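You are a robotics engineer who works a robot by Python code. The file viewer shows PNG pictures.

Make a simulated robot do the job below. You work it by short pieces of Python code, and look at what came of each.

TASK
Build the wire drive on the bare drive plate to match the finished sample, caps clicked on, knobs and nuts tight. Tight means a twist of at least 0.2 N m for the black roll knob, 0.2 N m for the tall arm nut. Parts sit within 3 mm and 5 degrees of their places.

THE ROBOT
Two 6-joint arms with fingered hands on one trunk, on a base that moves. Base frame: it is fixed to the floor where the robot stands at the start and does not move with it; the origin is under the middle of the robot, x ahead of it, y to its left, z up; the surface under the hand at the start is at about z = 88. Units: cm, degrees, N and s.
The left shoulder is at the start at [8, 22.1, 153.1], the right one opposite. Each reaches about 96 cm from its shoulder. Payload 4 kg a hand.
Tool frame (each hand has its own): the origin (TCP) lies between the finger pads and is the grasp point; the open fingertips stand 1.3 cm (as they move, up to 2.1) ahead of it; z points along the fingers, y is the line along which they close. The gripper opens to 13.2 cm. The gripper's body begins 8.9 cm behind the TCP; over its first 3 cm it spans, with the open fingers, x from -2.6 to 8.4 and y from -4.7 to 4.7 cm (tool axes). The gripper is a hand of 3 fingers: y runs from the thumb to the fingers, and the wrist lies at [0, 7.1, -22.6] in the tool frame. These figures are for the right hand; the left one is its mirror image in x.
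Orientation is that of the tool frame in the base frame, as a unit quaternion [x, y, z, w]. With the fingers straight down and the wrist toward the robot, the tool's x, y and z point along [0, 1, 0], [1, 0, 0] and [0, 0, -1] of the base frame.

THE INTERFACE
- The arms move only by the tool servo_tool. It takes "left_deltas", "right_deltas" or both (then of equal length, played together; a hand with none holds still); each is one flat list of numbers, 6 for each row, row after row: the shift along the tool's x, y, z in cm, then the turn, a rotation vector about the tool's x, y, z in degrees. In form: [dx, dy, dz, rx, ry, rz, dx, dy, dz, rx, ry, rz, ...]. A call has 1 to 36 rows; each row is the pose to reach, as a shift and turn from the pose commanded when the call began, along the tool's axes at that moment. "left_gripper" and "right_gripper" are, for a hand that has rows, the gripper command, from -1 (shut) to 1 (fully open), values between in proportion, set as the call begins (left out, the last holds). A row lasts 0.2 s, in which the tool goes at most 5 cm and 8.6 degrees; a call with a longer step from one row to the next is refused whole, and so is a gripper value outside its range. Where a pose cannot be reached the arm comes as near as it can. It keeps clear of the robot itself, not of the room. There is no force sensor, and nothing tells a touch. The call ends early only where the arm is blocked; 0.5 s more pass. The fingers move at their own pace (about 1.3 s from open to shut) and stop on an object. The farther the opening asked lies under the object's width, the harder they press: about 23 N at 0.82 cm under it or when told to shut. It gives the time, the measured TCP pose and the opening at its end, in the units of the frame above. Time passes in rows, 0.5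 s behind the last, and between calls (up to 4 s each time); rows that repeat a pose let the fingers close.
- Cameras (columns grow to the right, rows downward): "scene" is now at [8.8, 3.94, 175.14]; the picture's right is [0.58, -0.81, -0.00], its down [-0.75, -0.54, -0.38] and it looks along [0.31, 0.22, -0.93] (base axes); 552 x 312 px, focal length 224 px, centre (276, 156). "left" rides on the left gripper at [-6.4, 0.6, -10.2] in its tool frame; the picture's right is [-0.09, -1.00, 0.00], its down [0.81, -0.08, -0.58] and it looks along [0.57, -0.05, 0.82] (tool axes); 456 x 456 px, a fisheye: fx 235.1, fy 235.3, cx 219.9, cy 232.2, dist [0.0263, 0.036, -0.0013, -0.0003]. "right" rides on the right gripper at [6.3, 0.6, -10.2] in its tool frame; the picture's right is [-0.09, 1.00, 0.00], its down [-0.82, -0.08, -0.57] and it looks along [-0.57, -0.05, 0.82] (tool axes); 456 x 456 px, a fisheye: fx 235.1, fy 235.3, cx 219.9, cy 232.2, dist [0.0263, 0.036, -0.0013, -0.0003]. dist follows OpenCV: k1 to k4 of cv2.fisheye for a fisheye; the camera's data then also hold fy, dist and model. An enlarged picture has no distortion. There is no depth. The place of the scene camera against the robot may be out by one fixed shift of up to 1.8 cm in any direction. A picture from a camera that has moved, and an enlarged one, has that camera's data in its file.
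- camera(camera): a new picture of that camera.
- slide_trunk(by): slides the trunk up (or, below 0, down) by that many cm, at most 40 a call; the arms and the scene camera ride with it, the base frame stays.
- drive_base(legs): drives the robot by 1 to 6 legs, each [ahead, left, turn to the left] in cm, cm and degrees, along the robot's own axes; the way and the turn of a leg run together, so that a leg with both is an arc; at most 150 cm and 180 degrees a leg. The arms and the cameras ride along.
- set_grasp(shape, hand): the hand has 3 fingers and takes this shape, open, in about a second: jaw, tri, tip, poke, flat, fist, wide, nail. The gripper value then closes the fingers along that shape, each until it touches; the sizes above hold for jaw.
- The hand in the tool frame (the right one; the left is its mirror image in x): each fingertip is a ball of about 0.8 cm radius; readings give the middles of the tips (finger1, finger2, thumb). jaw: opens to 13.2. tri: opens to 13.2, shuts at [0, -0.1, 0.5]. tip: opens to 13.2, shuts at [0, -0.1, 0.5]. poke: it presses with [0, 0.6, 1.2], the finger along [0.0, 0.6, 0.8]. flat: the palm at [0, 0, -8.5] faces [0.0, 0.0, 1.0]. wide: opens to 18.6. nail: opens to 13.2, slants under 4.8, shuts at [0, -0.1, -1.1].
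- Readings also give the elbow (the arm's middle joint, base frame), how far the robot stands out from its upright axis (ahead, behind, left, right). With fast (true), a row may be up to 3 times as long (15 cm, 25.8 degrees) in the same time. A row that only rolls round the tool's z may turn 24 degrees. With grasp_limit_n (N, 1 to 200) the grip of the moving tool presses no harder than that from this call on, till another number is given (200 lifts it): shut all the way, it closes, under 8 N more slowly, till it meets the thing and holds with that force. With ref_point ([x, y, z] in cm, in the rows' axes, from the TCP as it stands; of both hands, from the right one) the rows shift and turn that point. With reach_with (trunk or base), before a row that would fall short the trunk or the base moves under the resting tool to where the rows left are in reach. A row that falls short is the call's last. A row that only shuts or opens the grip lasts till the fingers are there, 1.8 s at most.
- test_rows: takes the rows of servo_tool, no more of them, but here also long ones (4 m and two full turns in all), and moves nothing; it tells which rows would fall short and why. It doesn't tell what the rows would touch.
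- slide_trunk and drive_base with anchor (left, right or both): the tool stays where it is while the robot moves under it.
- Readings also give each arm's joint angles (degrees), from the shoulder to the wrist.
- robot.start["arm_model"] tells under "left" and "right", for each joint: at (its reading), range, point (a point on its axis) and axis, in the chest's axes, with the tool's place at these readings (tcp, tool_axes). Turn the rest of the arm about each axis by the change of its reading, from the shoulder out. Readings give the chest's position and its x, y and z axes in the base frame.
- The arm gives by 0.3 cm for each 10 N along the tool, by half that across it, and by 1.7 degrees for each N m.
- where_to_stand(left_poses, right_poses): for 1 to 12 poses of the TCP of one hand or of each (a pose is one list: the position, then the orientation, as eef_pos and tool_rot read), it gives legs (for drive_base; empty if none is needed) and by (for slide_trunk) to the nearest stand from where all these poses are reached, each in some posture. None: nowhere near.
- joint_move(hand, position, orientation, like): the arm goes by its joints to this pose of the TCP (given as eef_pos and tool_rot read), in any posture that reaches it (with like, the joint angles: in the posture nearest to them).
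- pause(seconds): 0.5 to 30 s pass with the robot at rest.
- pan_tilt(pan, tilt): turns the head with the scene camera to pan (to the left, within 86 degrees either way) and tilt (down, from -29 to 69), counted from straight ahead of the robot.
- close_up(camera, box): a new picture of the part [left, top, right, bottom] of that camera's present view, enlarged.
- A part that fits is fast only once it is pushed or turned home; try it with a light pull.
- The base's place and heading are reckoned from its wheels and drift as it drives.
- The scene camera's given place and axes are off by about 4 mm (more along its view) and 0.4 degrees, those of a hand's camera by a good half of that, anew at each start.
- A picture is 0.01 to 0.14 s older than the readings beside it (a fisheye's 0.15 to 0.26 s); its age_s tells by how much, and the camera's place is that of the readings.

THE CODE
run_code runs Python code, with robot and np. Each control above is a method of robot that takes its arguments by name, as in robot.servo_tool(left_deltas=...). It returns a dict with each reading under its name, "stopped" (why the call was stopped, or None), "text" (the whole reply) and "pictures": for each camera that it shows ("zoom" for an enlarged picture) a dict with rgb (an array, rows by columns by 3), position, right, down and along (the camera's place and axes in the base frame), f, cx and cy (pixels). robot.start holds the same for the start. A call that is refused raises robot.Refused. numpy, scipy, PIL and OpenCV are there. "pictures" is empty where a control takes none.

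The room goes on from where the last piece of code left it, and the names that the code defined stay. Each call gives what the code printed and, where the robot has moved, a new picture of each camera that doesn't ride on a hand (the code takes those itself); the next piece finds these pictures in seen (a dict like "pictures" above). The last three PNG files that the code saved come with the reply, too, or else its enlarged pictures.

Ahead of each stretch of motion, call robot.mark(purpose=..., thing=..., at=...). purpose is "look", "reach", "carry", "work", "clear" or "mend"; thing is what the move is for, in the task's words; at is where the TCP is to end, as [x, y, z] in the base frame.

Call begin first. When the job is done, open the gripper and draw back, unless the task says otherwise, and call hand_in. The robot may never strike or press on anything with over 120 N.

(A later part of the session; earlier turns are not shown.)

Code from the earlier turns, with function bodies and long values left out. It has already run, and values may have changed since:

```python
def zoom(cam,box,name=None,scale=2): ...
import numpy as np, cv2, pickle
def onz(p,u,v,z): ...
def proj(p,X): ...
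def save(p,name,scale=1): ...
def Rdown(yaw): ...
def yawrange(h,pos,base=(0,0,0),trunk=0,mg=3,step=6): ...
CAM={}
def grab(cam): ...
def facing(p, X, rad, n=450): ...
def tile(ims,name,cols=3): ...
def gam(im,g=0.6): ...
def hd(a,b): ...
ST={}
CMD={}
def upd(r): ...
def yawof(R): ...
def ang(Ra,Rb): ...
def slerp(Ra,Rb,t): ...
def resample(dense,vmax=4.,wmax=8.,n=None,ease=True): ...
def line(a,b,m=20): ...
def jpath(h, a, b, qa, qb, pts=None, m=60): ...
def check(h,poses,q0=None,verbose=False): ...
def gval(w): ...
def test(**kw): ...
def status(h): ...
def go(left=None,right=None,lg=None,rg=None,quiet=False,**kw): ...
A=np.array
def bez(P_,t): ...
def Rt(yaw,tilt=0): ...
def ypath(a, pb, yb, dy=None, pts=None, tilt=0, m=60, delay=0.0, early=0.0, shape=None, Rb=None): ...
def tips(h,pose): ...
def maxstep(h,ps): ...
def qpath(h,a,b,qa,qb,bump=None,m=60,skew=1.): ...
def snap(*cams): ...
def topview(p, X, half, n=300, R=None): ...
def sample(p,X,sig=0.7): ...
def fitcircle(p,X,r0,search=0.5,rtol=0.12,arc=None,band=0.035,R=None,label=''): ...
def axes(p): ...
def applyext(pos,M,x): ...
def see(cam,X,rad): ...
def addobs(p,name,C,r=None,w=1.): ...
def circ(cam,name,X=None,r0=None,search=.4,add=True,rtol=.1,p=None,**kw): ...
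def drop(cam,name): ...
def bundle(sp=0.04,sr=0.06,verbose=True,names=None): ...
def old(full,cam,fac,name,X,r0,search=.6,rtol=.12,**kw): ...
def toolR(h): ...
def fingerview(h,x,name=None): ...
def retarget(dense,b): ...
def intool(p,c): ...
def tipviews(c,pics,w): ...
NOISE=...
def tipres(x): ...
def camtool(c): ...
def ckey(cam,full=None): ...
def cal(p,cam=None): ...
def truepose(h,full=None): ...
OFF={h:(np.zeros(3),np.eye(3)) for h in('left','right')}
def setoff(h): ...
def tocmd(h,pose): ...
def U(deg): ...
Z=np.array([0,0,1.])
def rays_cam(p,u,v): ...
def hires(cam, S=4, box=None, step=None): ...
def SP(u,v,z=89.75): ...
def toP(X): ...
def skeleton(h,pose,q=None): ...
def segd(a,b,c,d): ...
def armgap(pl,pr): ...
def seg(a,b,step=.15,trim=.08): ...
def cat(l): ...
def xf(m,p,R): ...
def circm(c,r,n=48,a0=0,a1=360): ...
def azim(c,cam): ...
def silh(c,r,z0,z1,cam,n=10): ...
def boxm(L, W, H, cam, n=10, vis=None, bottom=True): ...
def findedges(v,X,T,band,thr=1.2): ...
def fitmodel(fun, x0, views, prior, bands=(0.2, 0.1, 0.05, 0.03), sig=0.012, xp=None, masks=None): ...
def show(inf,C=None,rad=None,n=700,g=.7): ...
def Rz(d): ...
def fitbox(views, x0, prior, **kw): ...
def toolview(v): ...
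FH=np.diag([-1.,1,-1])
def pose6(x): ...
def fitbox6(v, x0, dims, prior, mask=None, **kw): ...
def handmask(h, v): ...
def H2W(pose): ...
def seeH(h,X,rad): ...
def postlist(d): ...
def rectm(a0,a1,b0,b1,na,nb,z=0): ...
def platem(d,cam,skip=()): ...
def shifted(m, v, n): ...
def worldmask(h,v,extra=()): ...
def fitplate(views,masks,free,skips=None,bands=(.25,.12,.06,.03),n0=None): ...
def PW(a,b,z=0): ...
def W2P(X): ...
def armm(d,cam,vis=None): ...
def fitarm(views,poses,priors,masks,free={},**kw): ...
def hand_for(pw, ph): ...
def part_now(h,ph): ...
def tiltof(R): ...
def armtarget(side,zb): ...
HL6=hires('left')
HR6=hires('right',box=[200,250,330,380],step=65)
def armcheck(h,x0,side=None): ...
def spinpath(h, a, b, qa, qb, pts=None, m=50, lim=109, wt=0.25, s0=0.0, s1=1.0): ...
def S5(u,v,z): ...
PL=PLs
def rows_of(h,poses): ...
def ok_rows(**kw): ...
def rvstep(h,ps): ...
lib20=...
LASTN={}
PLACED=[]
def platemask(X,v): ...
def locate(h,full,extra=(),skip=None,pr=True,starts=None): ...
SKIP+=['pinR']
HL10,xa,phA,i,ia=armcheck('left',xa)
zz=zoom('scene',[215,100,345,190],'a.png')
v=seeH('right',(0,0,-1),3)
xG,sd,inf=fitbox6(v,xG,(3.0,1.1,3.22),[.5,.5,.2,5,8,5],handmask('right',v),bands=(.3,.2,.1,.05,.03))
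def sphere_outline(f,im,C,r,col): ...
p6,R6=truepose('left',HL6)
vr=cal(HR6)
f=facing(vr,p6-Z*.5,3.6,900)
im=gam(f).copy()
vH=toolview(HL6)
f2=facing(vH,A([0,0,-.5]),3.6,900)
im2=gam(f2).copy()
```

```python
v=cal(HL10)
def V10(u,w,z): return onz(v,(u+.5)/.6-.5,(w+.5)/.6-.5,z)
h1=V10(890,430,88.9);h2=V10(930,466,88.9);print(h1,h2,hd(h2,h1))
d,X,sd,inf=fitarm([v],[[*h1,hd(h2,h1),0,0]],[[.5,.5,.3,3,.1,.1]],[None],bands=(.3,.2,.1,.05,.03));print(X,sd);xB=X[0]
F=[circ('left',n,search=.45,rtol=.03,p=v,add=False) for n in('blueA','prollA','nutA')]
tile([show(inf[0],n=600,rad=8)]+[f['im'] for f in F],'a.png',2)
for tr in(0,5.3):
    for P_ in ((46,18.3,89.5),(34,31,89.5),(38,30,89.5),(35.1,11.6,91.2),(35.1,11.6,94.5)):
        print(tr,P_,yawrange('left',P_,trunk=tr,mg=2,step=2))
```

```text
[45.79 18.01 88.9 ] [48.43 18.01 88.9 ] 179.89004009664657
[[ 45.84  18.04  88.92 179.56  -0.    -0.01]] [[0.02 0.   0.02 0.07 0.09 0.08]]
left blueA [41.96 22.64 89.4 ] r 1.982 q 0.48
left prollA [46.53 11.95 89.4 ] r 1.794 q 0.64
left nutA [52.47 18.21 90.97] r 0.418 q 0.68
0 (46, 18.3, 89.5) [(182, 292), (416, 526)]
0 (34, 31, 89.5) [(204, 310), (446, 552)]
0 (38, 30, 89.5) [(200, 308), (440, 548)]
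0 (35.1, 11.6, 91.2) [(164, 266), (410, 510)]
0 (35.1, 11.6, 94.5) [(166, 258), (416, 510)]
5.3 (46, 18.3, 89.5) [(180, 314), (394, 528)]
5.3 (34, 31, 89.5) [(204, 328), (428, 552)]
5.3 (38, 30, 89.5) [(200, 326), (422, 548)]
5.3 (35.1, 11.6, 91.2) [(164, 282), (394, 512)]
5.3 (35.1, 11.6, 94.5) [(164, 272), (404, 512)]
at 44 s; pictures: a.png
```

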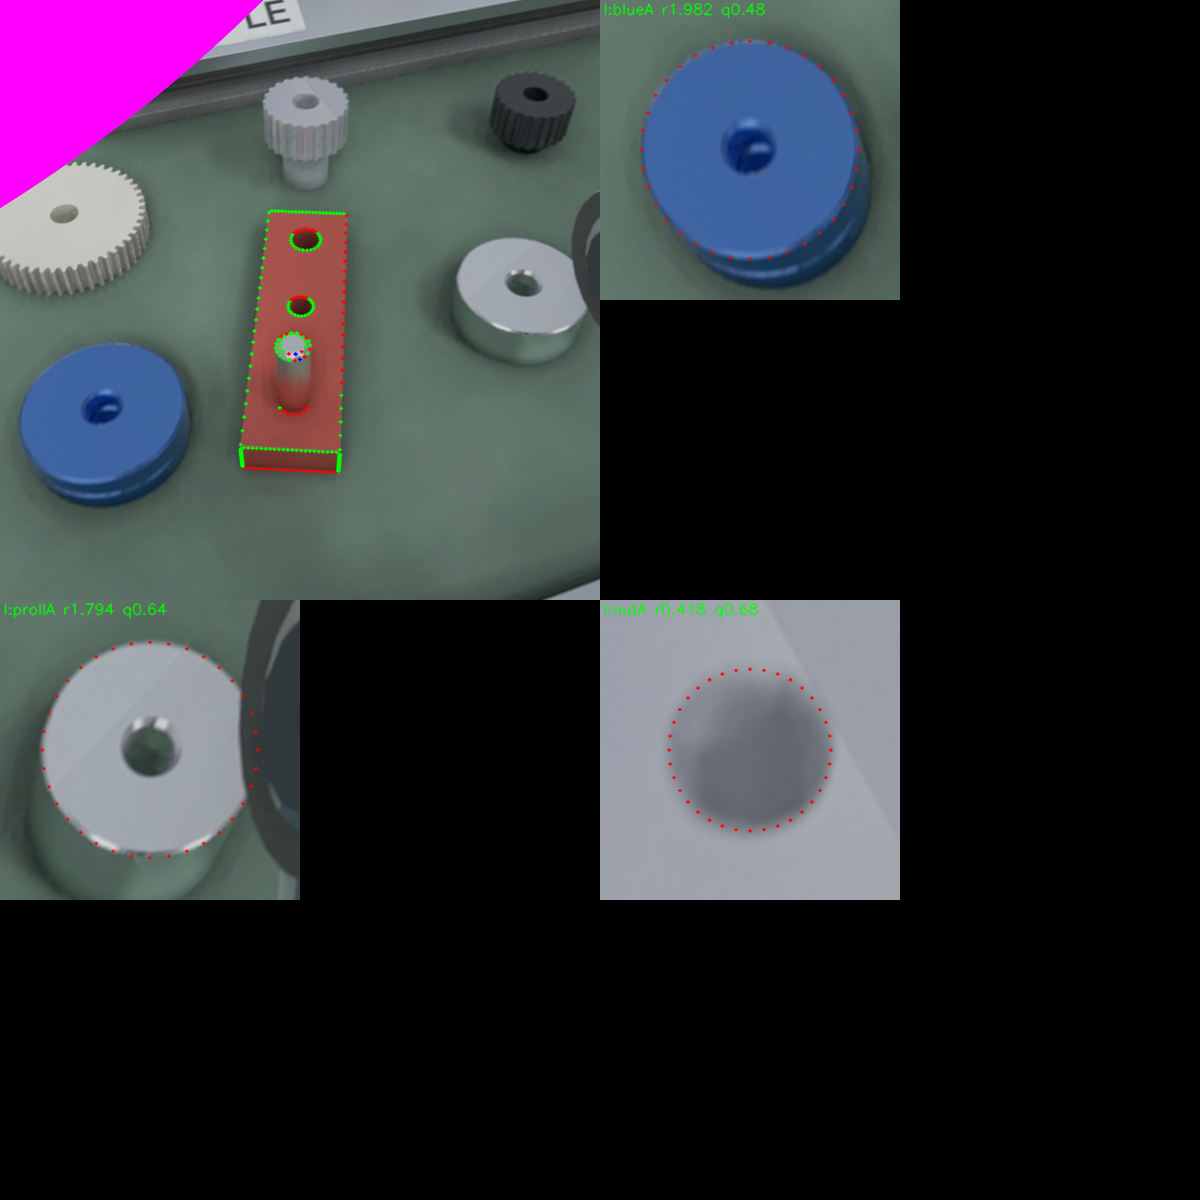

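```python
lib21=r'''
def arc(h,goal,up=3.,down=3.,via=None,dy=None,s0=.12,s1=.8,m=80,start=None):
    # leave straight up, travel, come straight down; corners rounded; turning on the way
    a=start or CMD[h];p0,R0=a;p1,R1=goal
    W=[p0]+([p0+Z*up] if up>0 else [])+[np.asarray(v,float) for v in(via or [])]+([p1+Z*down] if down>0 else [])+[p1]
    pts=[W[0]]
    for i in range(1,len(W)-1):
        la=np.linalg.norm(W[i]-W[i-1]);lb=np.linalg.norm(W[i+1]-W[i])
        ca=min(la*(.4 if i==1 and up>0 else .5),4. if not(i==1 and up>0) else 1.6);cb=min(lb*(.4 if i==len(W)-2 and down>0 else .5),4. if not(i==len(W)-2 and down>0) else 1.6)
        s=W[i]+(W[i-1]-W[i])*ca/max(la,1e-6);e=W[i]+(W[i+1]-W[i])*cb/max(lb,1e-6)
        pts+=[bez([s,W[i],e],t) for t in np.linspace(0,1,12)]
    pts.append(W[-1]);pts=np.array(pts);L=np.r_[0,np.cumsum(np.linalg.norm(np.diff(pts,axis=0),axis=1)+1e-9)]
    ya=yawof(R0);yb=yawof(R1);d=(yb-ya+180)%360-180 if dy is None else dy+((yb-ya-dy+180)%360-180)
    Ea=Rdown(ya).T@R0;Eb=Rdown(yb).T@R1;la=up*.7;lb=L[-1]-down*.7;out=[]
    for l in np.linspace(0,L[-1],m*2):
        s=np.clip((l-la)/max(lb-la,1e-6),0,1)
        out.append((np.array([np.interp(l,L,pts[:,k]) for k in range(3)]),Rdown(ya+d*s)@slerp(Ea,Eb,s)))
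    return out
def timed(dense,vmax=3.5,wmax=8.,slow0=0.,slow1=2.,vs=.9):
    # rows with a slower stretch at the start and at the end
    P_=np.array([p for p,R in dense]);ds=np.linalg.norm(np.diff(P_,axis=0),axis=1);L=np.r_[0,np.cumsum(ds)];mid=(L[1:]+L[:-1])/2
    v=np.minimum(vmax,np.sqrt(vs**2+2*.8*np.maximum(0,np.minimum(mid-slow0,L[-1]-mid-slow1))))
    da=np.array([ang(a[1],b[1]) for a,b in zip(dense[:-1],dense[1:])]);s=np.r_[0,np.cumsum(np.maximum(np.maximum(ds/v,da/wmax),1e-9))]
    n=max(1,int(np.ceil(s[-1]-1e-6)));out=[]
    for t in np.linspace(0,s[-1],n+1)[1:]:
        i=min(max(np.searchsorted(s,t-1e-12),1),len(s)-1);f=np.clip((t-s[i-1])/(s[i]-s[i-1]),0,1)
        out.append((dense[i-1][0]*(1-f)+dense[i][0]*f,slerp(dense[i-1][1],dense[i][1],f)))
    return out
def run(h,ps,grip=None,**kw):
    m=check(h,ps)[0]
    if m<1: print('joint margin',round(m,1))
    if not ok_rows(**{h:ps[:36]}): raise RuntimeError('not in reach')
    r=go(**{h:ps,h[0]+'g':grip},**kw);print('   rows',len(ps),'tips',ST[h+'_fingertips'])
    if r['stopped']: raise RuntimeError('stopped')
    return r
def grip(h,g,**kw):
    r=go(**{h:[CMD[h]],h[0]+'g':g},**kw);print('   tips',ST[h+'_fingertips']);return r
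'''
open('lib21.py','w').write(lib21);exec(lib21)
g=tocmd('left',hand_for(pose6([*xB[:4],0,0]),pose6([.5,-.04,-.52,180,0,0])));print(g[0],yawof(g[1]))
ps=timed(arc('left',g,up=2,down=5.5));print(len(ps))
robot.mark(purpose='mend',thing='second red arm',at=list(np.round(g[0],1)))
r=run('left',ps[:-3],gval(3.2))
```

```text
[45.37 18.13 89.03] 89.73930710017548
19
joint margin -98.8
left hand would fall short: row 6, 7, 8, 9, 10, 11, 12, 13, 14, 15, 16 (row 6: joint 6 at its end (1 is at the shoulder); short by 0.6 cm and 5.0 degrees; another posture of the arm reaches the last pose; with reach_with the robot looks for a place from which the rows are in reach)
left fingertips at the last pose, as now bent (base frame): [[46.6, 18.1, 91.8], [44.2, 18.1, 91.7], [45.4, 17.8, 91.9]]
Traceback (most recent call last):
  File "code65", line 44, in <module>
    r=run('left',ps[:-3],gval(3.2))
RuntimeError: not in reach
at 44 s; pictures: scene
```

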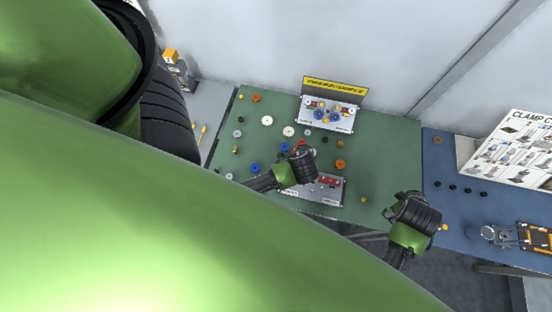

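```python
grab('left');setoff('left');v=see('left',xB[:3],5.5)
d,X,sd,inf=fitarm([v],[xB],[[.5,.5,.4,3,.1,.1]],[worldmask('left',v)],bands=(.4,.2,.1,.05,.03));print(X,sd);xB=X[0]
g=tocmd('left',hand_for(pose6([*xB[:4],0,0]),pose6([.5,-.04,-.52,180,0,0])));print(g[0],yawof(g[1]),CMD['left'][0])
tile([show(inf[0],n=456),CAM['left']],'a.png')
```

```text
left true-cmd [-0.03 -0.05  0.41] [-0.02  0.39 -0.18]
[[ 45.86  18.03  88.89 179.5   -0.01  -0.02]] [[0.03 0.01 0.03 0.12 0.1  0.09]]
[45.4  18.13 89.01] 89.67612528662069 [35.07 11.61 94.46]
at 44 s; pictures: a.png
```

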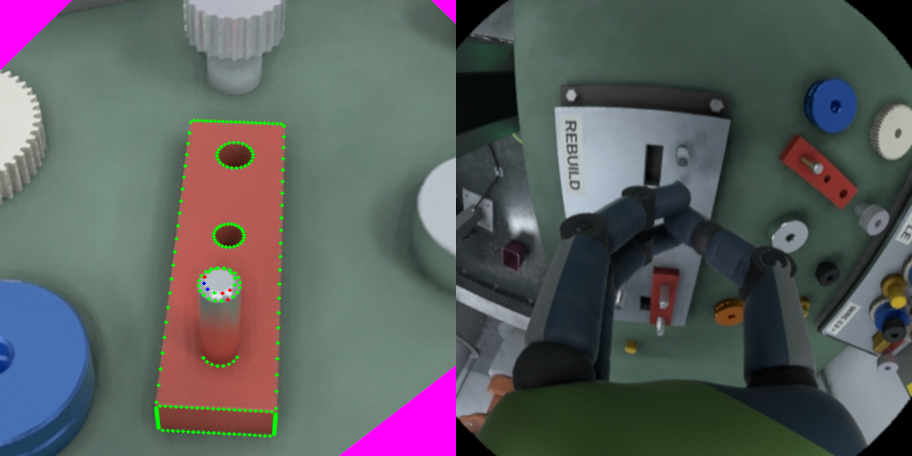

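```python
g=tocmd('left',hand_for(pose6([*xB[:4],0,0]),pose6([-.5,-.04,-.52,0,0,0])));print(g[0],yawof(g[1]))
ps=timed(arc('left',(g[0]+Z*3,g[1]),up=2,down=2.5),slow1=0,vs=1.2);print(len(ps))
robot.mark(purpose='mend',thing='second red arm',at=list(np.round(g[0],1)))
r=run('left',ps,gval(3.2))
```

```text
[45.4  18.05 89.01] 269.6761252866207
11
left t 46.4 pos [45.42 17.81 92.13] yaw 269.8 err [ 0.02 -0.24  0.12] rot err [-0.02  0.27  0.09] w 3.07 q [-17, 1, 0, 94, -40, -104, -80] chest z 153.23
   rows 11 tips [[-1.25, 2.43, 0.53], [1.21, 2.36, 0.51], [-0.03, -2.55, 0.38]]
at 46 s; pictures: scene
```

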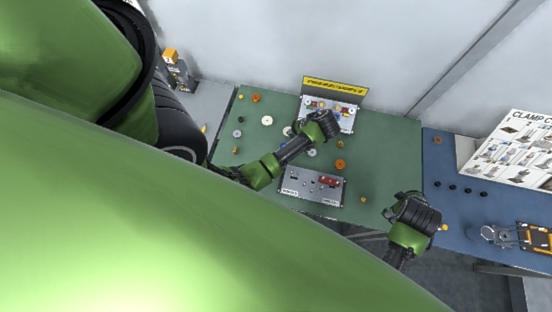

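```python
grab('left');setoff('left');v=see('left',xB[:3],5.5)
d,X,sd,inf=fitarm([v],[xB],[[.5,.5,.4,3,.1,.1]],[worldmask('left',v)],bands=(.4,.2,.1,.05,.03));print(X,sd);xB=X[0]
g=tocmd('left',hand_for(pose6([*xB[:4],0,0]),pose6([-.5,-.04,-.48,0,0,0])));print(g[0],yawof(g[1]),CMD['left'][0])
tile([show(inf[0],n=456),CAM['left']],'a.png')
```

```text
left true-cmd [-0.1  -0.09  0.22] [0.09 0.19 0.17]
[[ 45.74  18.09  88.6  179.69  -0.01  -0.08]] [[0.01 0.   0.01 0.08 0.09 0.08]]
[45.34 18.14 88.85] 269.5122086607478 [45.4  18.05 92.01]
at 46 s; pictures: a.png
```

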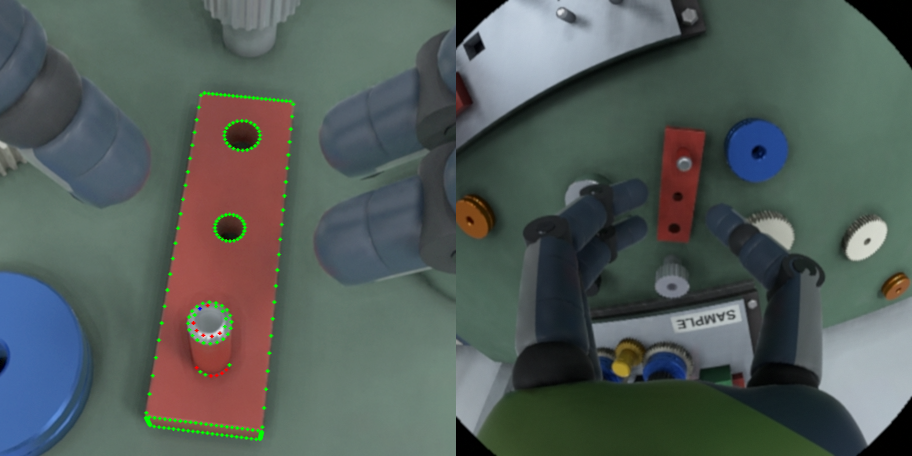

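```python
r=run('left',resample(line(CMD['left'],g),vmax=1.2))
r=grip('left',-1,grasp_limit_n=10)
```

```text
left t 48.0 pos [45.41 18.03 89.4 ] yaw 269.9 err [ 0.07 -0.11  0.55] rot err [ 0.31 -0.27  0.37] w 3.25 q [-17, 1, 0, 89, -39, -100, -77] chest z 153.16
   rows 5 tips [[-1.25, 2.43, 0.53], [1.28, 2.28, 0.45], [-0.03, -2.55, 0.38]]
left t 48.9 pos [45.45 18.05 89.4 ] yaw 269.9 err [ 0.11 -0.09  0.55] rot err [ 0.77 -0.27  0.37] w 2.33 q [-17, 1, 0, 89, -39, -100, -77] chest z 153.1
   tips [[-1.21, 1.82, 0.54], [1.18, 1.76, 0.52], [-0.06, -2.22, 0.41]]
at 49 s; pictures: scene
```

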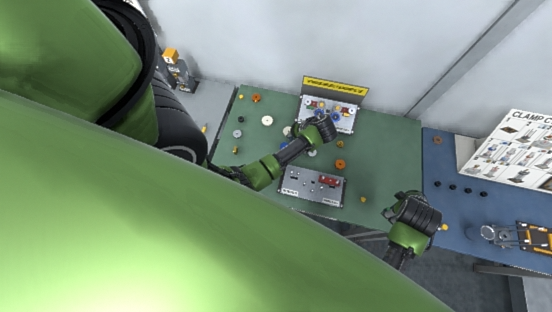

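```python
def inhand_arm(x0,h='left'):
    grab(h);vH=seeH(h,(0,0,-.5),5.2)
    d,X,sd,inf=fitarm([vH],[x0],[[.5,.5,.3,3,5,5]],[handmask(h,vH)],bands=(.3,.15,.08,.04,.03));print('in hand',X[0]);return X[0],inf[0]
xa,ia=inhand_arm([-.5,-.04,-.55,0,0,0]);setoff('left');tile([show(ia,n=600)],'a.png')
```

```text
in hand [-0.41 -0.08 -0.53  0.54  0.6  -0.07]
left true-cmd [0.09 0.03 0.47] [ 0.59 -0.37  0.33]
at 49 s; pictures: a.png
```

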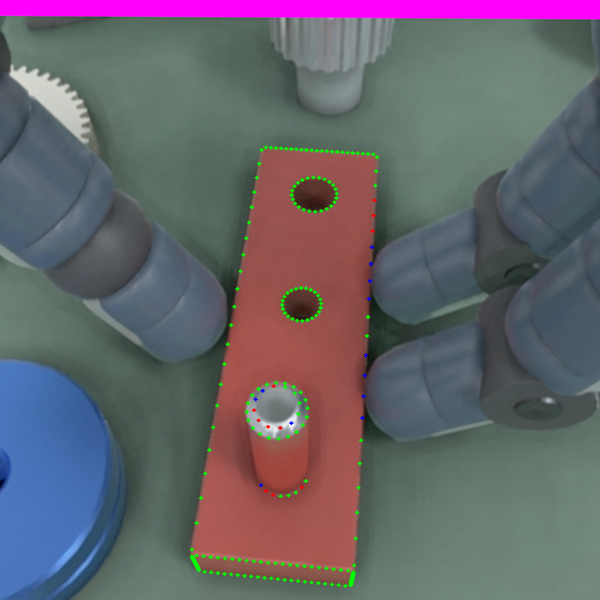

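```python
p0,R0=CMD['left'];u=(p0+Z*.27,R0)
robot.mark(purpose='mend',thing='second red arm',at=[37,31,89.4])
goal=(A([37,31,89.3]),Rdown(300))
ps=[u,u,u]+timed(arc('left',goal,up=2.8,down=2.6,start=u),vmax=2.5,wmax=5,slow0=.3,slow1=.5,vs=.5)
r=run('left',ps)
```

```text
left t 52.4 pos [37.12 30.9  89.56] yaw 300.0 err [ 0.12 -0.1   0.26] rot err [-0.17  0.19  0.02] w 2.17 q [5, -8, 0, 99, -37, -107, -71] chest z 153.12
   rows 15 tips [[-1.11, 1.73, 0.57], [1.22, 1.54, 0.47], [0.02, -1.95, 0.32]]
at 52 s; pictures: scene
```

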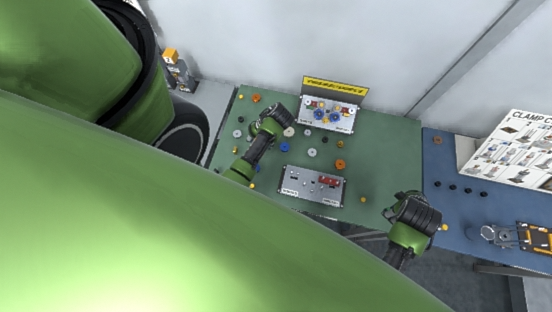

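```python
xa,ia=inhand_arm(xa);setoff('left');p,R=part_now('left',pose6(xa));print(p,hd(p,p+R[:,0]),tiltof(R));tile([show(ia,n=456),CAM['left']],'a.png')
grab('right');v=seeH('right',(0,0,-1),3);xG,sd,inf=fitbox6(v,xG,(3.0,1.1,3.22),[.5,.5,.2,5,8,5],handmask('right',v),bands=(.3,.2,.1,.05,.03));print(xG,ST['right_fingertips'])
```

```text
in hand [-0.42 -0.16 -0.51  0.93 -1.7  -0.06]
left true-cmd [-0.1  -0.07  0.24] [-0.23  0.18 -0.11]
[37.18 31.28 89.02] 210.81817156680464 [1.22 1.08]
[ 0.08 -0.02 -0.09  0.23 -2.6   1.38] [[1.2, 1.14, 0.48], [-1.16, 1.1, 0.51], [0.02, -1.15, 0.44]]
at 52 s; pictures: a.png
```

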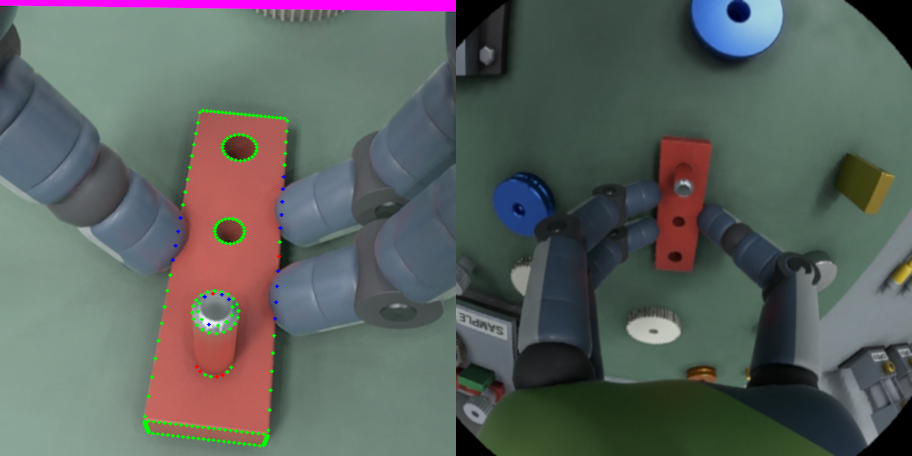

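```python
Hh=hd(p,p+R[:,0]);ctr=p+0.355*U(Hh)-OFF['left'][0];ctr[2]=89.22
p0,R0=CMD['left'];u=(p0+Z*1.0,R0);g=(ctr,Rdown(Hh+.1))
ps=[(p0-Z*.05,R0),(p0+Z*.5,R0),u]+resample(line(u,(ctr+Z*1.0,g[1])),wmax=8.4,ease=False)+[(ctr+Z*.4,g[1]),g]
robot.mark(purpose='mend',thing='second red arm',at=list(np.round(ctr,1)))
r=run('left',ps,gval(9.4))
r=grip('left',-1)
```

```text
left t 57.4 pos [36.94 31.02 89.34] yaw 210.9 err [-0.04 -0.14  0.12] rot err [0.07 0.36 0.  ] w 9.36 q [13, -22, 0, 110, -15, -51, -156] chest z 153.12
   rows 16 tips [[-1.18, 5.56, 0.56], [1.15, 5.5, 0.46], [0.02, -5.6, 0.4]]
left t 58.8 pos [36.95 31.05 89.34] yaw 210.9 err [-0.03 -0.11  0.12] rot err [0.07 0.36 0.  ] w 7.79 q [13, -22, 0, 110, -15, -51, -156] chest z 153.12
   tips [[-1.15, 4.81, 0.52], [1.18, 4.84, 0.52], [0.02, -4.77, 0.4]]
at 59 s; pictures: scene
```

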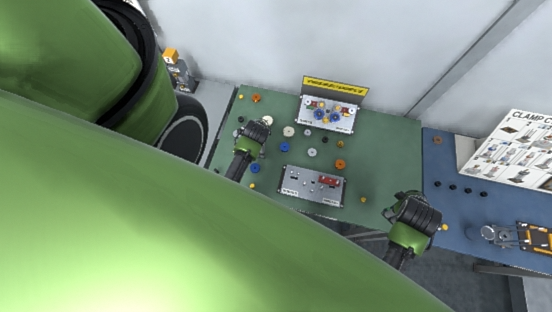

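```python
xa,ia=inhand_arm([0,-.4,-.5,90,0,0]);setoff('left');tile([show(ia,n=456),CAM['left']],'a.png')
```

```text
in hand [-0.03 -0.35 -0.51 89.73 -0.04  1.32]
left true-cmd [ 0.06 -0.17  0.16] [-0.07  0.31  0.05]
at 59 s; pictures: a.png
```

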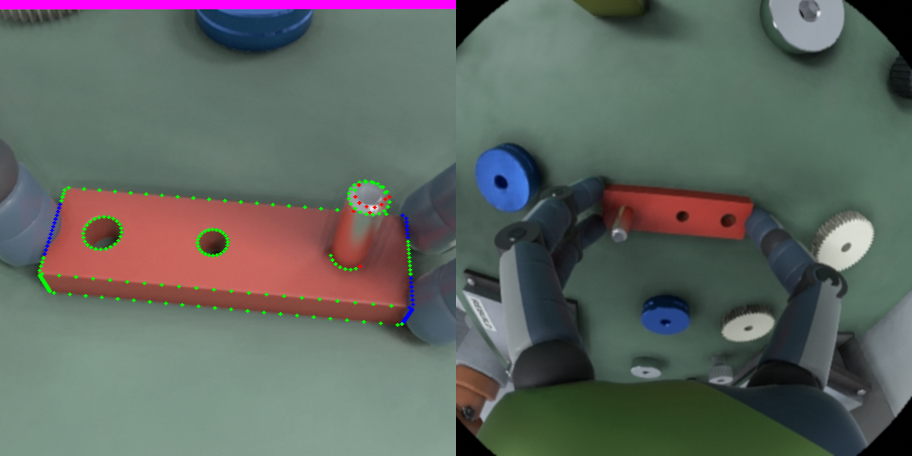

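```python
p0,R0=CMD['left'];u=(p0+Z*.3,R0);g=(p0.copy(),Rdown(299))
ps=[u]+resample(line(u,(u[0],g[1])),wmax=8.4,ease=False)+[g]
r=run('left',ps)
p0,R0=CMD['left'];u=(p0+Z*1.0,R0);h1c=p0-0.355*U(299)
g=(h1c+Z*1.6,Rdown(209))
ps=[(p0+Z*.15,R0),(p0+Z*.7,R0)]+resample(line(u,g),wmax=8.4,ease=False)
r=run('left',ps,gval(9.6))
```

```text
left t 61.9 pos [36.97 31.07 89.5 ] yaw 299.1 err [-0.01 -0.09  0.28] rot err [-0.17  0.19  0.07] w 7.78 q [5, -8, 0, 99, -38, -106, -72] chest z 153.12
   rows 13 tips [[-1.15, 4.81, 0.52], [1.18, 4.84, 0.52], [0.02, -4.77, 0.4]]
left t 65.1 pos [36.89 31.31 90.93] yaw 209.2 err [ 0.08 -0.16  0.11] rot err [-0.1   0.06  0.23] w 9.63 q [15, -23, 0, 113, -12, -52, -161] chest z 153.12
   rows 13 tips [[-1.19, 5.59, 0.59], [1.19, 5.64, 0.63], [0.04, -5.69, 0.43]]
at 65 s; pictures: scene
```

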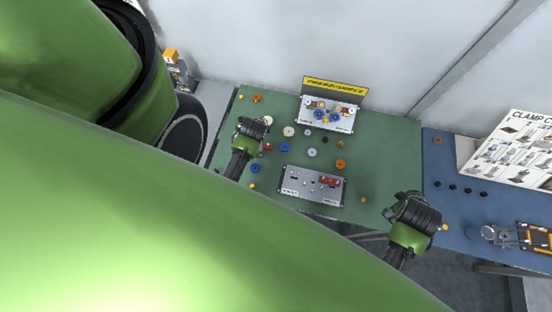

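```python
grab('left');setoff('left');x0=[*(h1c+OFF['left'][0])[:2],88.85,298.7,0,0];v=see('left',x0[:3],5.5)
d,X,sd,inf=fitarm([v],[x0],[[.5,.5,.4,3,.1,.1]],[worldmask('left',v)],bands=(.4,.2,.1,.05,.03));print(X,sd);xB=X[0]
g=tocmd('left',hand_for(pose6([*xB[:4],0,0]),pose6([0,-.05,-.5,180,0,0])));print(g[0],yawof(g[1]),CMD['left'][0])
tile([show(inf[0],n=456),CAM['left']],'a.png')
```

```text
left true-cmd [ 0.24 -0.09  0.1 ] [-0.27 -0.06  0.12]
[[ 37.05  31.32  88.85 297.63  -0.03  -0.02]] [[0.01 0.01 0.02 0.09 0.09 0.1 ]]
[36.77 31.38 89.25] 207.51640662204085 [36.81 31.47 90.82]
at 65 s; pictures: a.png
```

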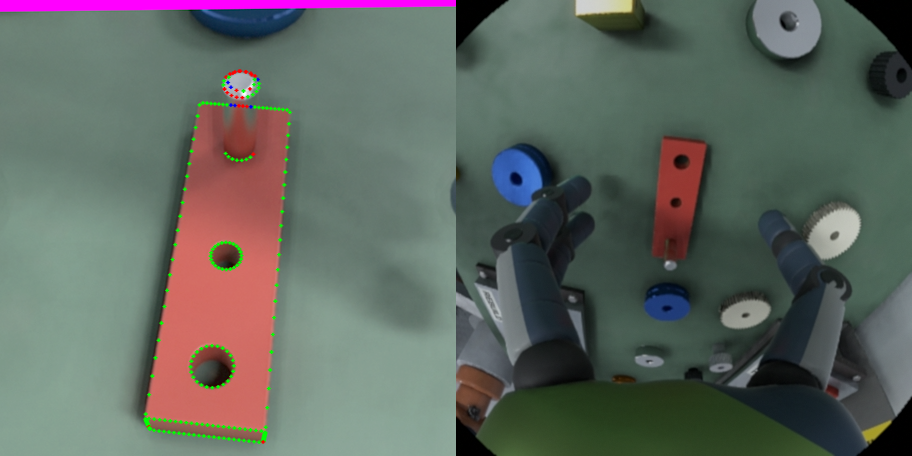

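```python
g=(g[0]-Z*.08,g[1]);p0,R0=CMD['left']
robot.mark(purpose='mend',thing='second red arm',at=list(np.round(g[0],1)))
r=run('left',[(p0+(g[0]-p0)*t,slerp(R0,g[1],t)) for t in(.1,.3,.6,.85,1)],gval(3.0))
r=grip('left',-1,grasp_limit_n=14)
xa,ia=inhand_arm([0,-.05,-.55,180,0,0]);tile([show(ia,n=500)],'a.png')
```

```text
left t 66.6 pos [36.87 31.11 89.49] yaw 207.5 err [ 0.1  -0.27  0.32] rot err [ 0.14 -0.04 -0.03] w 3.29 q [14, -22, 0, 110, -12, -49, -162] chest z 153.05
   rows 5 tips [[-1.22, 2.57, 0.51], [1.16, 2.47, 0.43], [-0.05, -2.48, 0.51]]
left t 67.4 pos [36.86 31.11 89.45] yaw 207.6 err [ 0.09 -0.27  0.28] rot err [ 0.14 -0.04  0.06] w 2.6 q [14, -22, 0, 110, -12, -49, -162] chest z 153.04
   tips [[-1.16, 1.96, 0.46], [1.23, 1.91, 0.49], [-0.05, -1.77, 0.26]]
in hand [  0.05   0.14  -0.53 181.23   0.03   0.8 ]
at 67 s; pictures: scene, a.png
```

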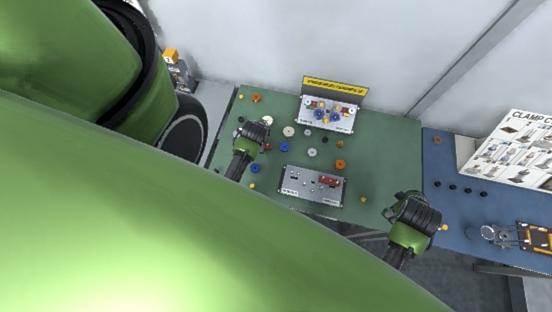

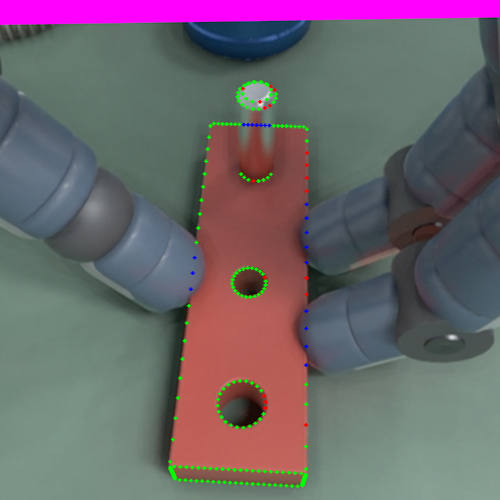

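```python
xa,ia=inhand_arm(xa);f=facing(ia['v'],A([0,0,-.5]),3,700);im=gam(f).copy()
for t in ST['left_fingertips']: sphere_outline(f,im,FH@A(t),.8,(255,255,0))
grab('scene');z=facing(see('scene',(37,31,90),5),(37,31,90),5,700)
tile([im,z],'a.png')
```

```text
in hand [  0.05   0.14  -0.53 181.23   0.02   0.8 ]
at 67 s; pictures: a.png
```

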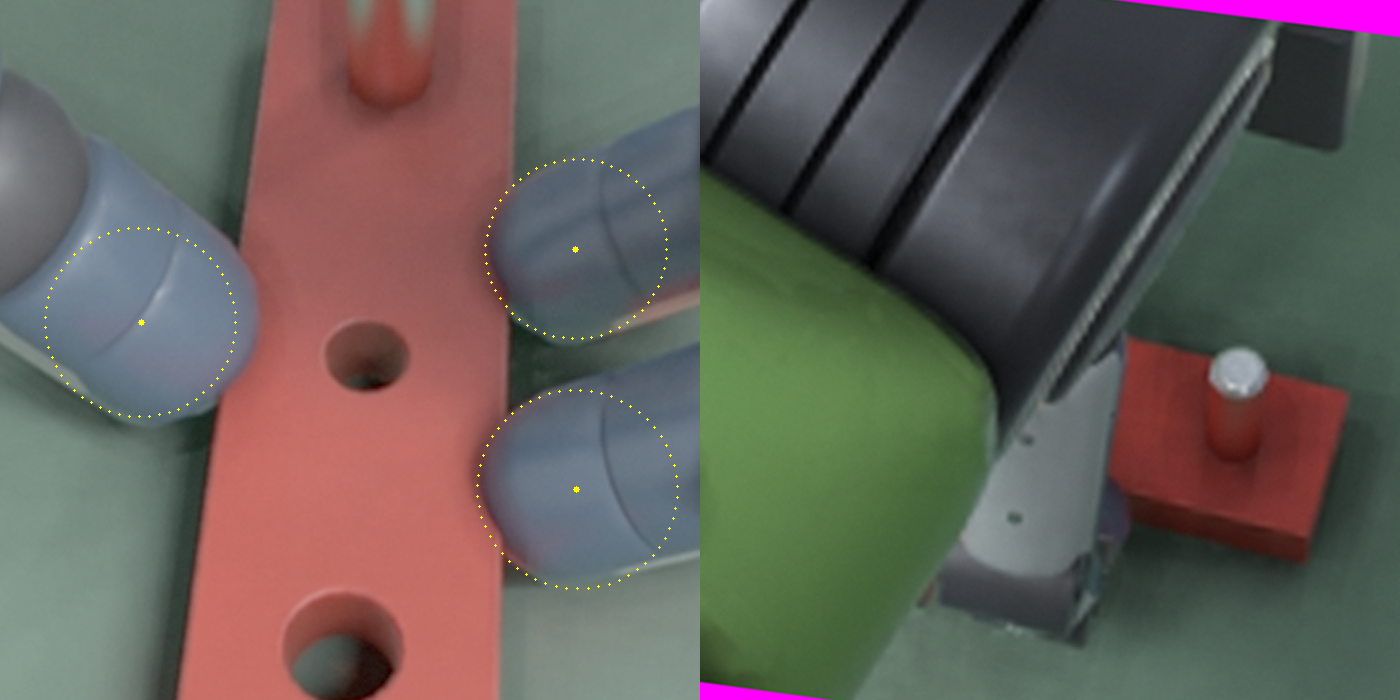

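```python
p0,R0=CMD['left'];u=(p0+Z*.2,R0)
robot.mark(purpose='carry',thing='second red arm',at=[35.1,11.5,91.2])
goal=(A([34.2,23.5,91.6]),Rdown(202))
ps=[u,u]+timed(arc('left',goal,up=1.5,down=0,start=u),vmax=2.5,wmax=5,slow0=.3,slow1=0,vs=.6)
r=run('left',ps)
```

```text
left t 69.7 pos [34.13 23.35 91.85] yaw 202.2 err [-0.07 -0.15  0.25] rot err [0.03 0.25 0.17] w 1.82 q [-4, -28, 0, 118, -20, -55, -147] chest z 153.04
   rows 8 tips [[-1.28, 1.47, 0.42], [1.22, 1.55, 0.38], [0.06, -1.31, 0.21]]
at 70 s; pictures: scene
```

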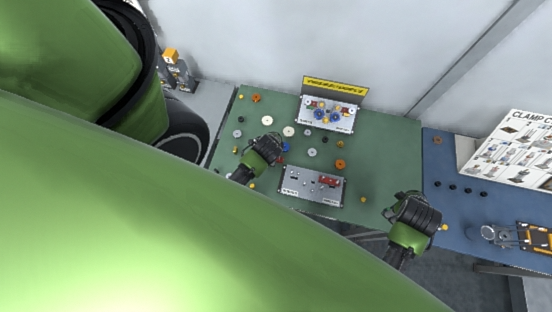

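```python
xa,ia=inhand_arm(xa);f=facing(ia['v'],A([0,0,-.5]),3,600);im=gam(f).copy()
for t in ST['left_fingertips']: sphere_outline(f,im,FH@A(t),.8,(255,255,0))
tile([im,show(ia,n=600)],'a.png')
```

```text
in hand [  0.06  -0.15  -0.82 180.19 -10.59   8.16]
at 70 s; pictures: a.png
```

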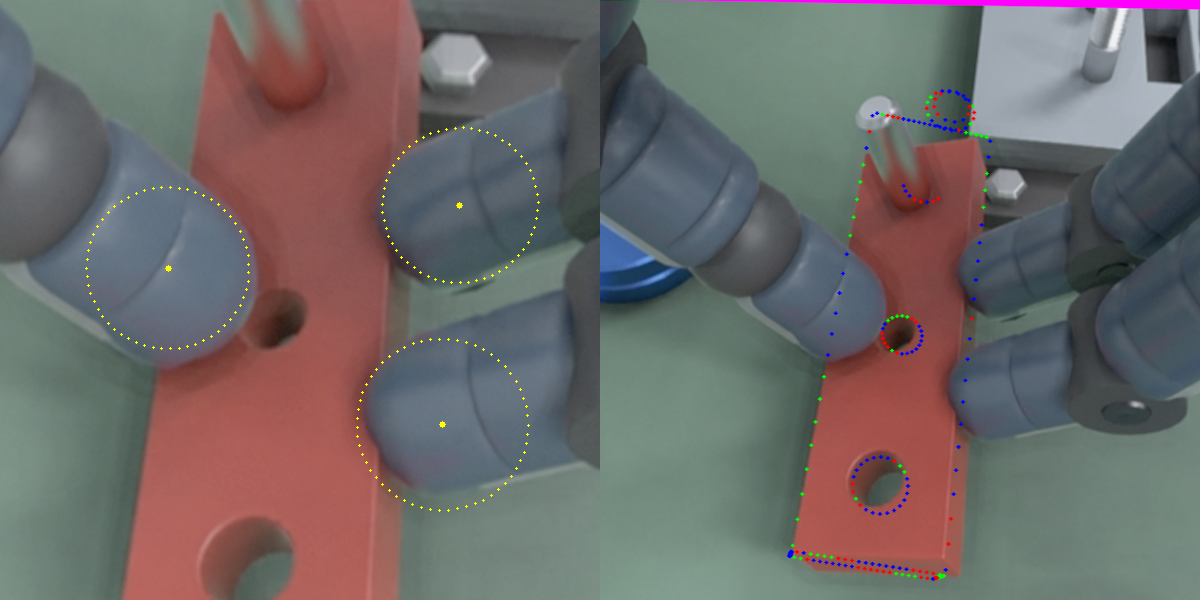

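```python
p0,R0=CMD['left'];g=(A([33.9,24.4,89.55]),R0)
robot.mark(purpose='mend',thing='second red arm',at=[33.9,24.4,89.6])
r=go(left=resample(line(CMD['left'],g),vmax=1.2,ease=False));print(ST['left_fingertips'])
r=go(left=[g,(g[0]+Z*.8,R0),(g[0]+Z*2.2,R0),(g[0]+Z*3,R0)],lg=gval(4.2));print(ST['left_fingertips'])
```

```text
left t 70.5 pos [33.92 24.22 90.  ] yaw 202.2 err [ 0.02 -0.18  0.45] rot err [0.06 0.09 0.17] w 1.82 q [-1, -28, 0, 115, -19, -51, -149] chest z 153.17
[[-1.23, 1.56, 0.36], [1.22, 1.55, 0.38], [0.06, -1.31, 0.21]]
left t 72.9 pos [33.83 24.25 92.73] yaw 202.2 err [-0.07 -0.15  0.18] rot err [0.03 0.25 0.17] w 4.31 q [-2, -29, 0, 120, -18, -55, -151] chest z 153.09
[[-1.15, 2.8, 0.43], [1.21, 2.75, 0.5], [0.03, -3.09, 0.46]]
at 73 s; pictures: scene
```

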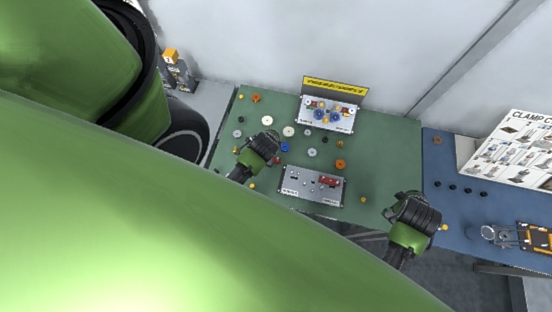

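```python
grab('left');setoff('left');x0=[33.9,24.3,88.85,292,0,0];v=see('left',x0[:3],5.5)
d,X,sd,inf=fitarm([v],[x0],[[.5,.5,.4,3,.1,.1]],[worldmask('left',v)],bands=(.6,.4,.2,.1,.05,.03));print(X,sd);xB=X[0]
tile([show(inf[0],n=456),CAM['left']],'a.png')
```

```text
left true-cmd [ 0.07 -0.12  0.2 ] [0.04 0.22 0.15]
[[ 34.17  24.41  88.98 295.47  -0.     0.01]] [[0.01 0.01 0.02 0.09 0.09 0.1 ]]
at 73 s; pictures: a.png
```

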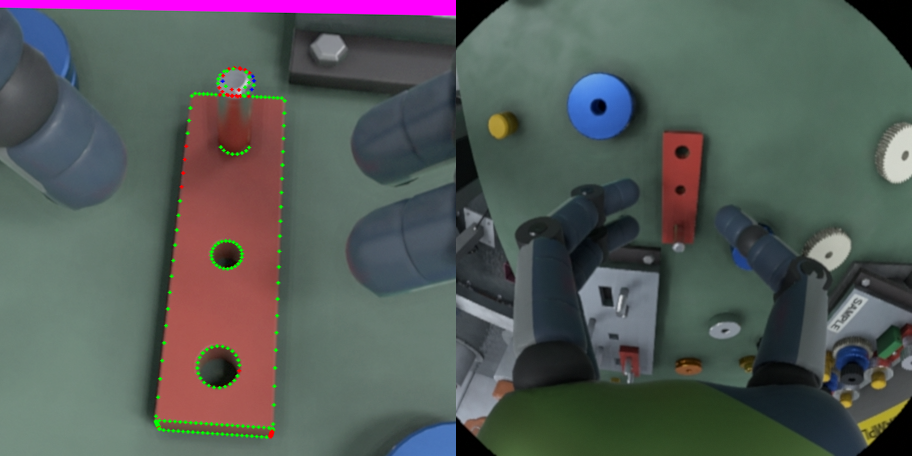

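```python
r=robot.set_grasp(shape='nail',hand='left');upd(r);print(ST['left_fingertips'],ST['left_width'])
g=tocmd('left',hand_for(pose6([*xB[:4],0,0]),pose6([0,-.05,-2.6,180,0,0])))
p0,R0=CMD['left']
r=run('left',[(p0+(g[0]-p0)*t,slerp(R0,g[1],t)) for t in(.1,.3,.5,.7,.85,1)],gval(3.5))
print(r['text'])
```

```text
[[-1.21, 7.19, 0.62], [1.13, 7.19, 0.65], [-0.01, -7.38, 0.52]] 13.2
left t 75.6 pos [34.1  24.31 91.72] yaw 205.2 err [ 0.04 -0.2   0.35] rot err [ 0.04  0.22 -0.15] w 3.61 q [-2, -28, 0, 118, -21, -55, -146] chest z 153.09
   rows 6 tips [[-1.21, 2.56, -1.21], [1.15, 2.49, -1.19], [0.0, -2.44, -1.33]]
clock: 75.6
left_eef_pos: [34.1, 24.31, 91.72]
left_tool_rot: [0.844, -0.536, 0.0, 0.0]
left_width: 3.61
left_shape: nail
left_fingertips: [[-1.21, 2.56, -1.21], [1.15, 2.49, -1.19], [0.0, -2.44, -1.33]]
left_joint angles: [-2.2, -28.3, 0.0, 117.8, -21.3, -54.7, -145.7]
left_elbow: [-6.57, 22.58, 118.29]
right_eef_pos: [39.61, -22.01, 98.06]
right_tool_rot: [-0.629, 0.778, -0.002, 0.001]
right_width: 0.74
right_shape: jaw
right_fingertips: [[1.2, 1.14, 0.48], [-1.16, 1.1, 0.51], [-0.04, -1.07, 0.29]]
right_joint angles: [-3.5, -20.5, 0.0, 123.4, -11.1, -64.1, -163.0]
right_elbow: [-1.31, -22.56, 116.52]
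left joints allow a turn about the tool's z of: [10.0, -90.0]
trunk travel left (down, up): [-78.4, 5.6]
robot x, y, heading: [-0.14, -0.19, 0.0]
stands out: [45.5, 29.0, 32.5, 30.8]
chest position: [0.08, 0.03, 153.09]
chest axes: [[1.0, 0.0, -0.0006], [0.0, 1.0, 0.0], [0.0006, 0.0, 1.0]]
head pan, tilt: [35.5, 67.7]
at 76 s; pictures: scene
```

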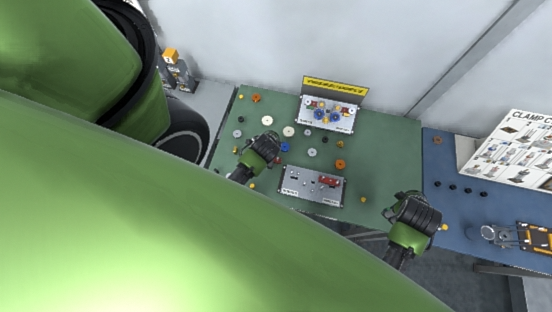

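```python
grab('left');setoff('left');v=see('left',xB[:3],5.5)
d,X,sd,inf=fitarm([v],[xB],[[.5,.5,.4,3,.1,.1]],[None],bands=(.3,.2,.1,.05,.03));print(X,sd);xB=X[0]
vH=seeH('left',(0,0,1),6);f=facing(vH,A([0,0,.5]),5,800);im=gam(f).copy()
for t in ST['left_fingertips']: sphere_outline(f,im,FH@A(t),.8,(255,255,0))
grab('right');p,R=truepose('left');z=facing(see('right',p,7),p,6,800)
tile([im,gam(z)],'a.png');save(CAM['left'],'b.png',1.5)
```

```text
left true-cmd [ 0.11 -0.21  0.11] [ 0.06  0.24 -0.26]
[[ 34.2   24.27  88.8  295.5   -0.01   0.  ]] [[0.01 0.01 0.02 0.08 0.09 0.1 ]]
at 76 s; pictures: a.png, b.png
```

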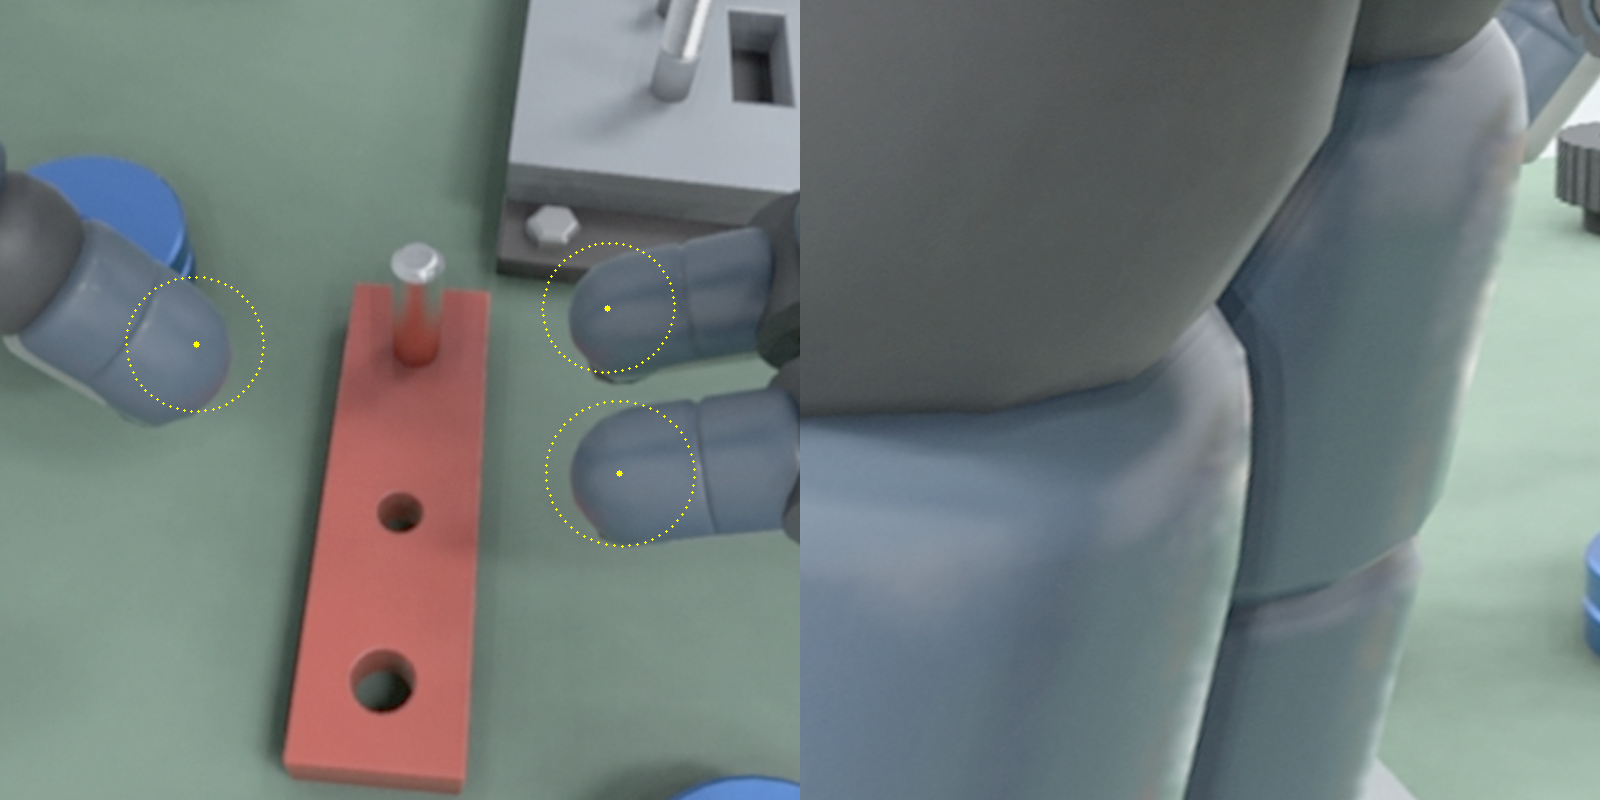

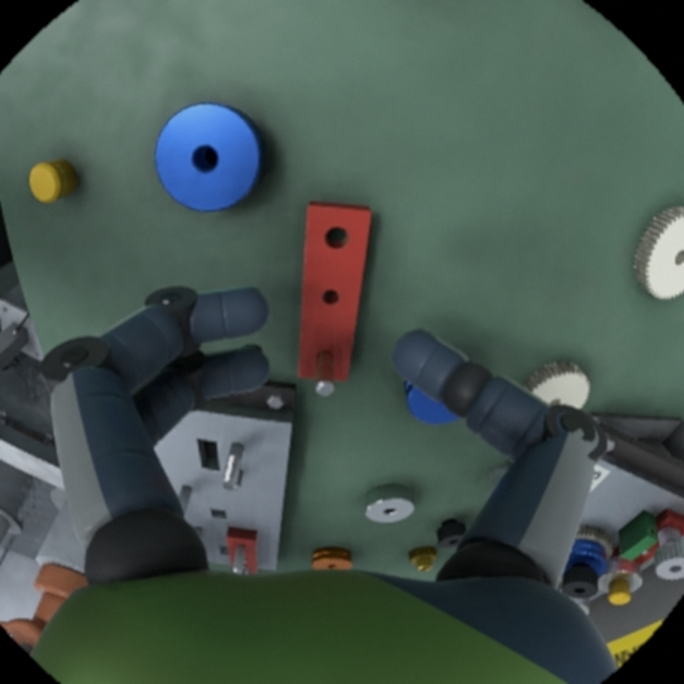

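```python
r=robot.pause(seconds=.5);upd(r);status('left');print(ST['left_fingertips'])
grab('left');setoff('left');v=see('left',xB[:3],5.5)
d,X,sd,inf=fitarm([v],[xB],[[.5,.5,.4,3,.1,.1]],[None],bands=(.3,.2,.1,.05,.03));print(X,sd);xB=X[0]
vH=seeH('left',(0,0,1),4.5);f=facing(vH,A([0,0,.8]),4,900);im=gam(f).copy()
for t in ST['left_fingertips']: sphere_outline(f,im,FH@A(t),.8,(255,255,0))
tile([im],'a.png')
```

```text
left t 76.1 pos [34.11 24.3  91.73] yaw 205.2 err [ 0.05 -0.21  0.36] rot err [ 0.04  0.22 -0.15] w 3.53 q [-2, -28, 0, 118, -21, -55, -146] chest z 153.09
[[-1.26, 2.47, -1.14], [1.2, 2.46, -1.1], [0.06, -2.66, -1.19]]
left true-cmd [ 0.12 -0.22  0.12] [ 0.06  0.23 -0.27]
[[ 34.21  24.25  88.81 295.46  -0.02  -0.01]] [[0.01 0.01 0.02 0.09 0.09 0.1 ]]
at 76 s; pictures: scene, a.png
```

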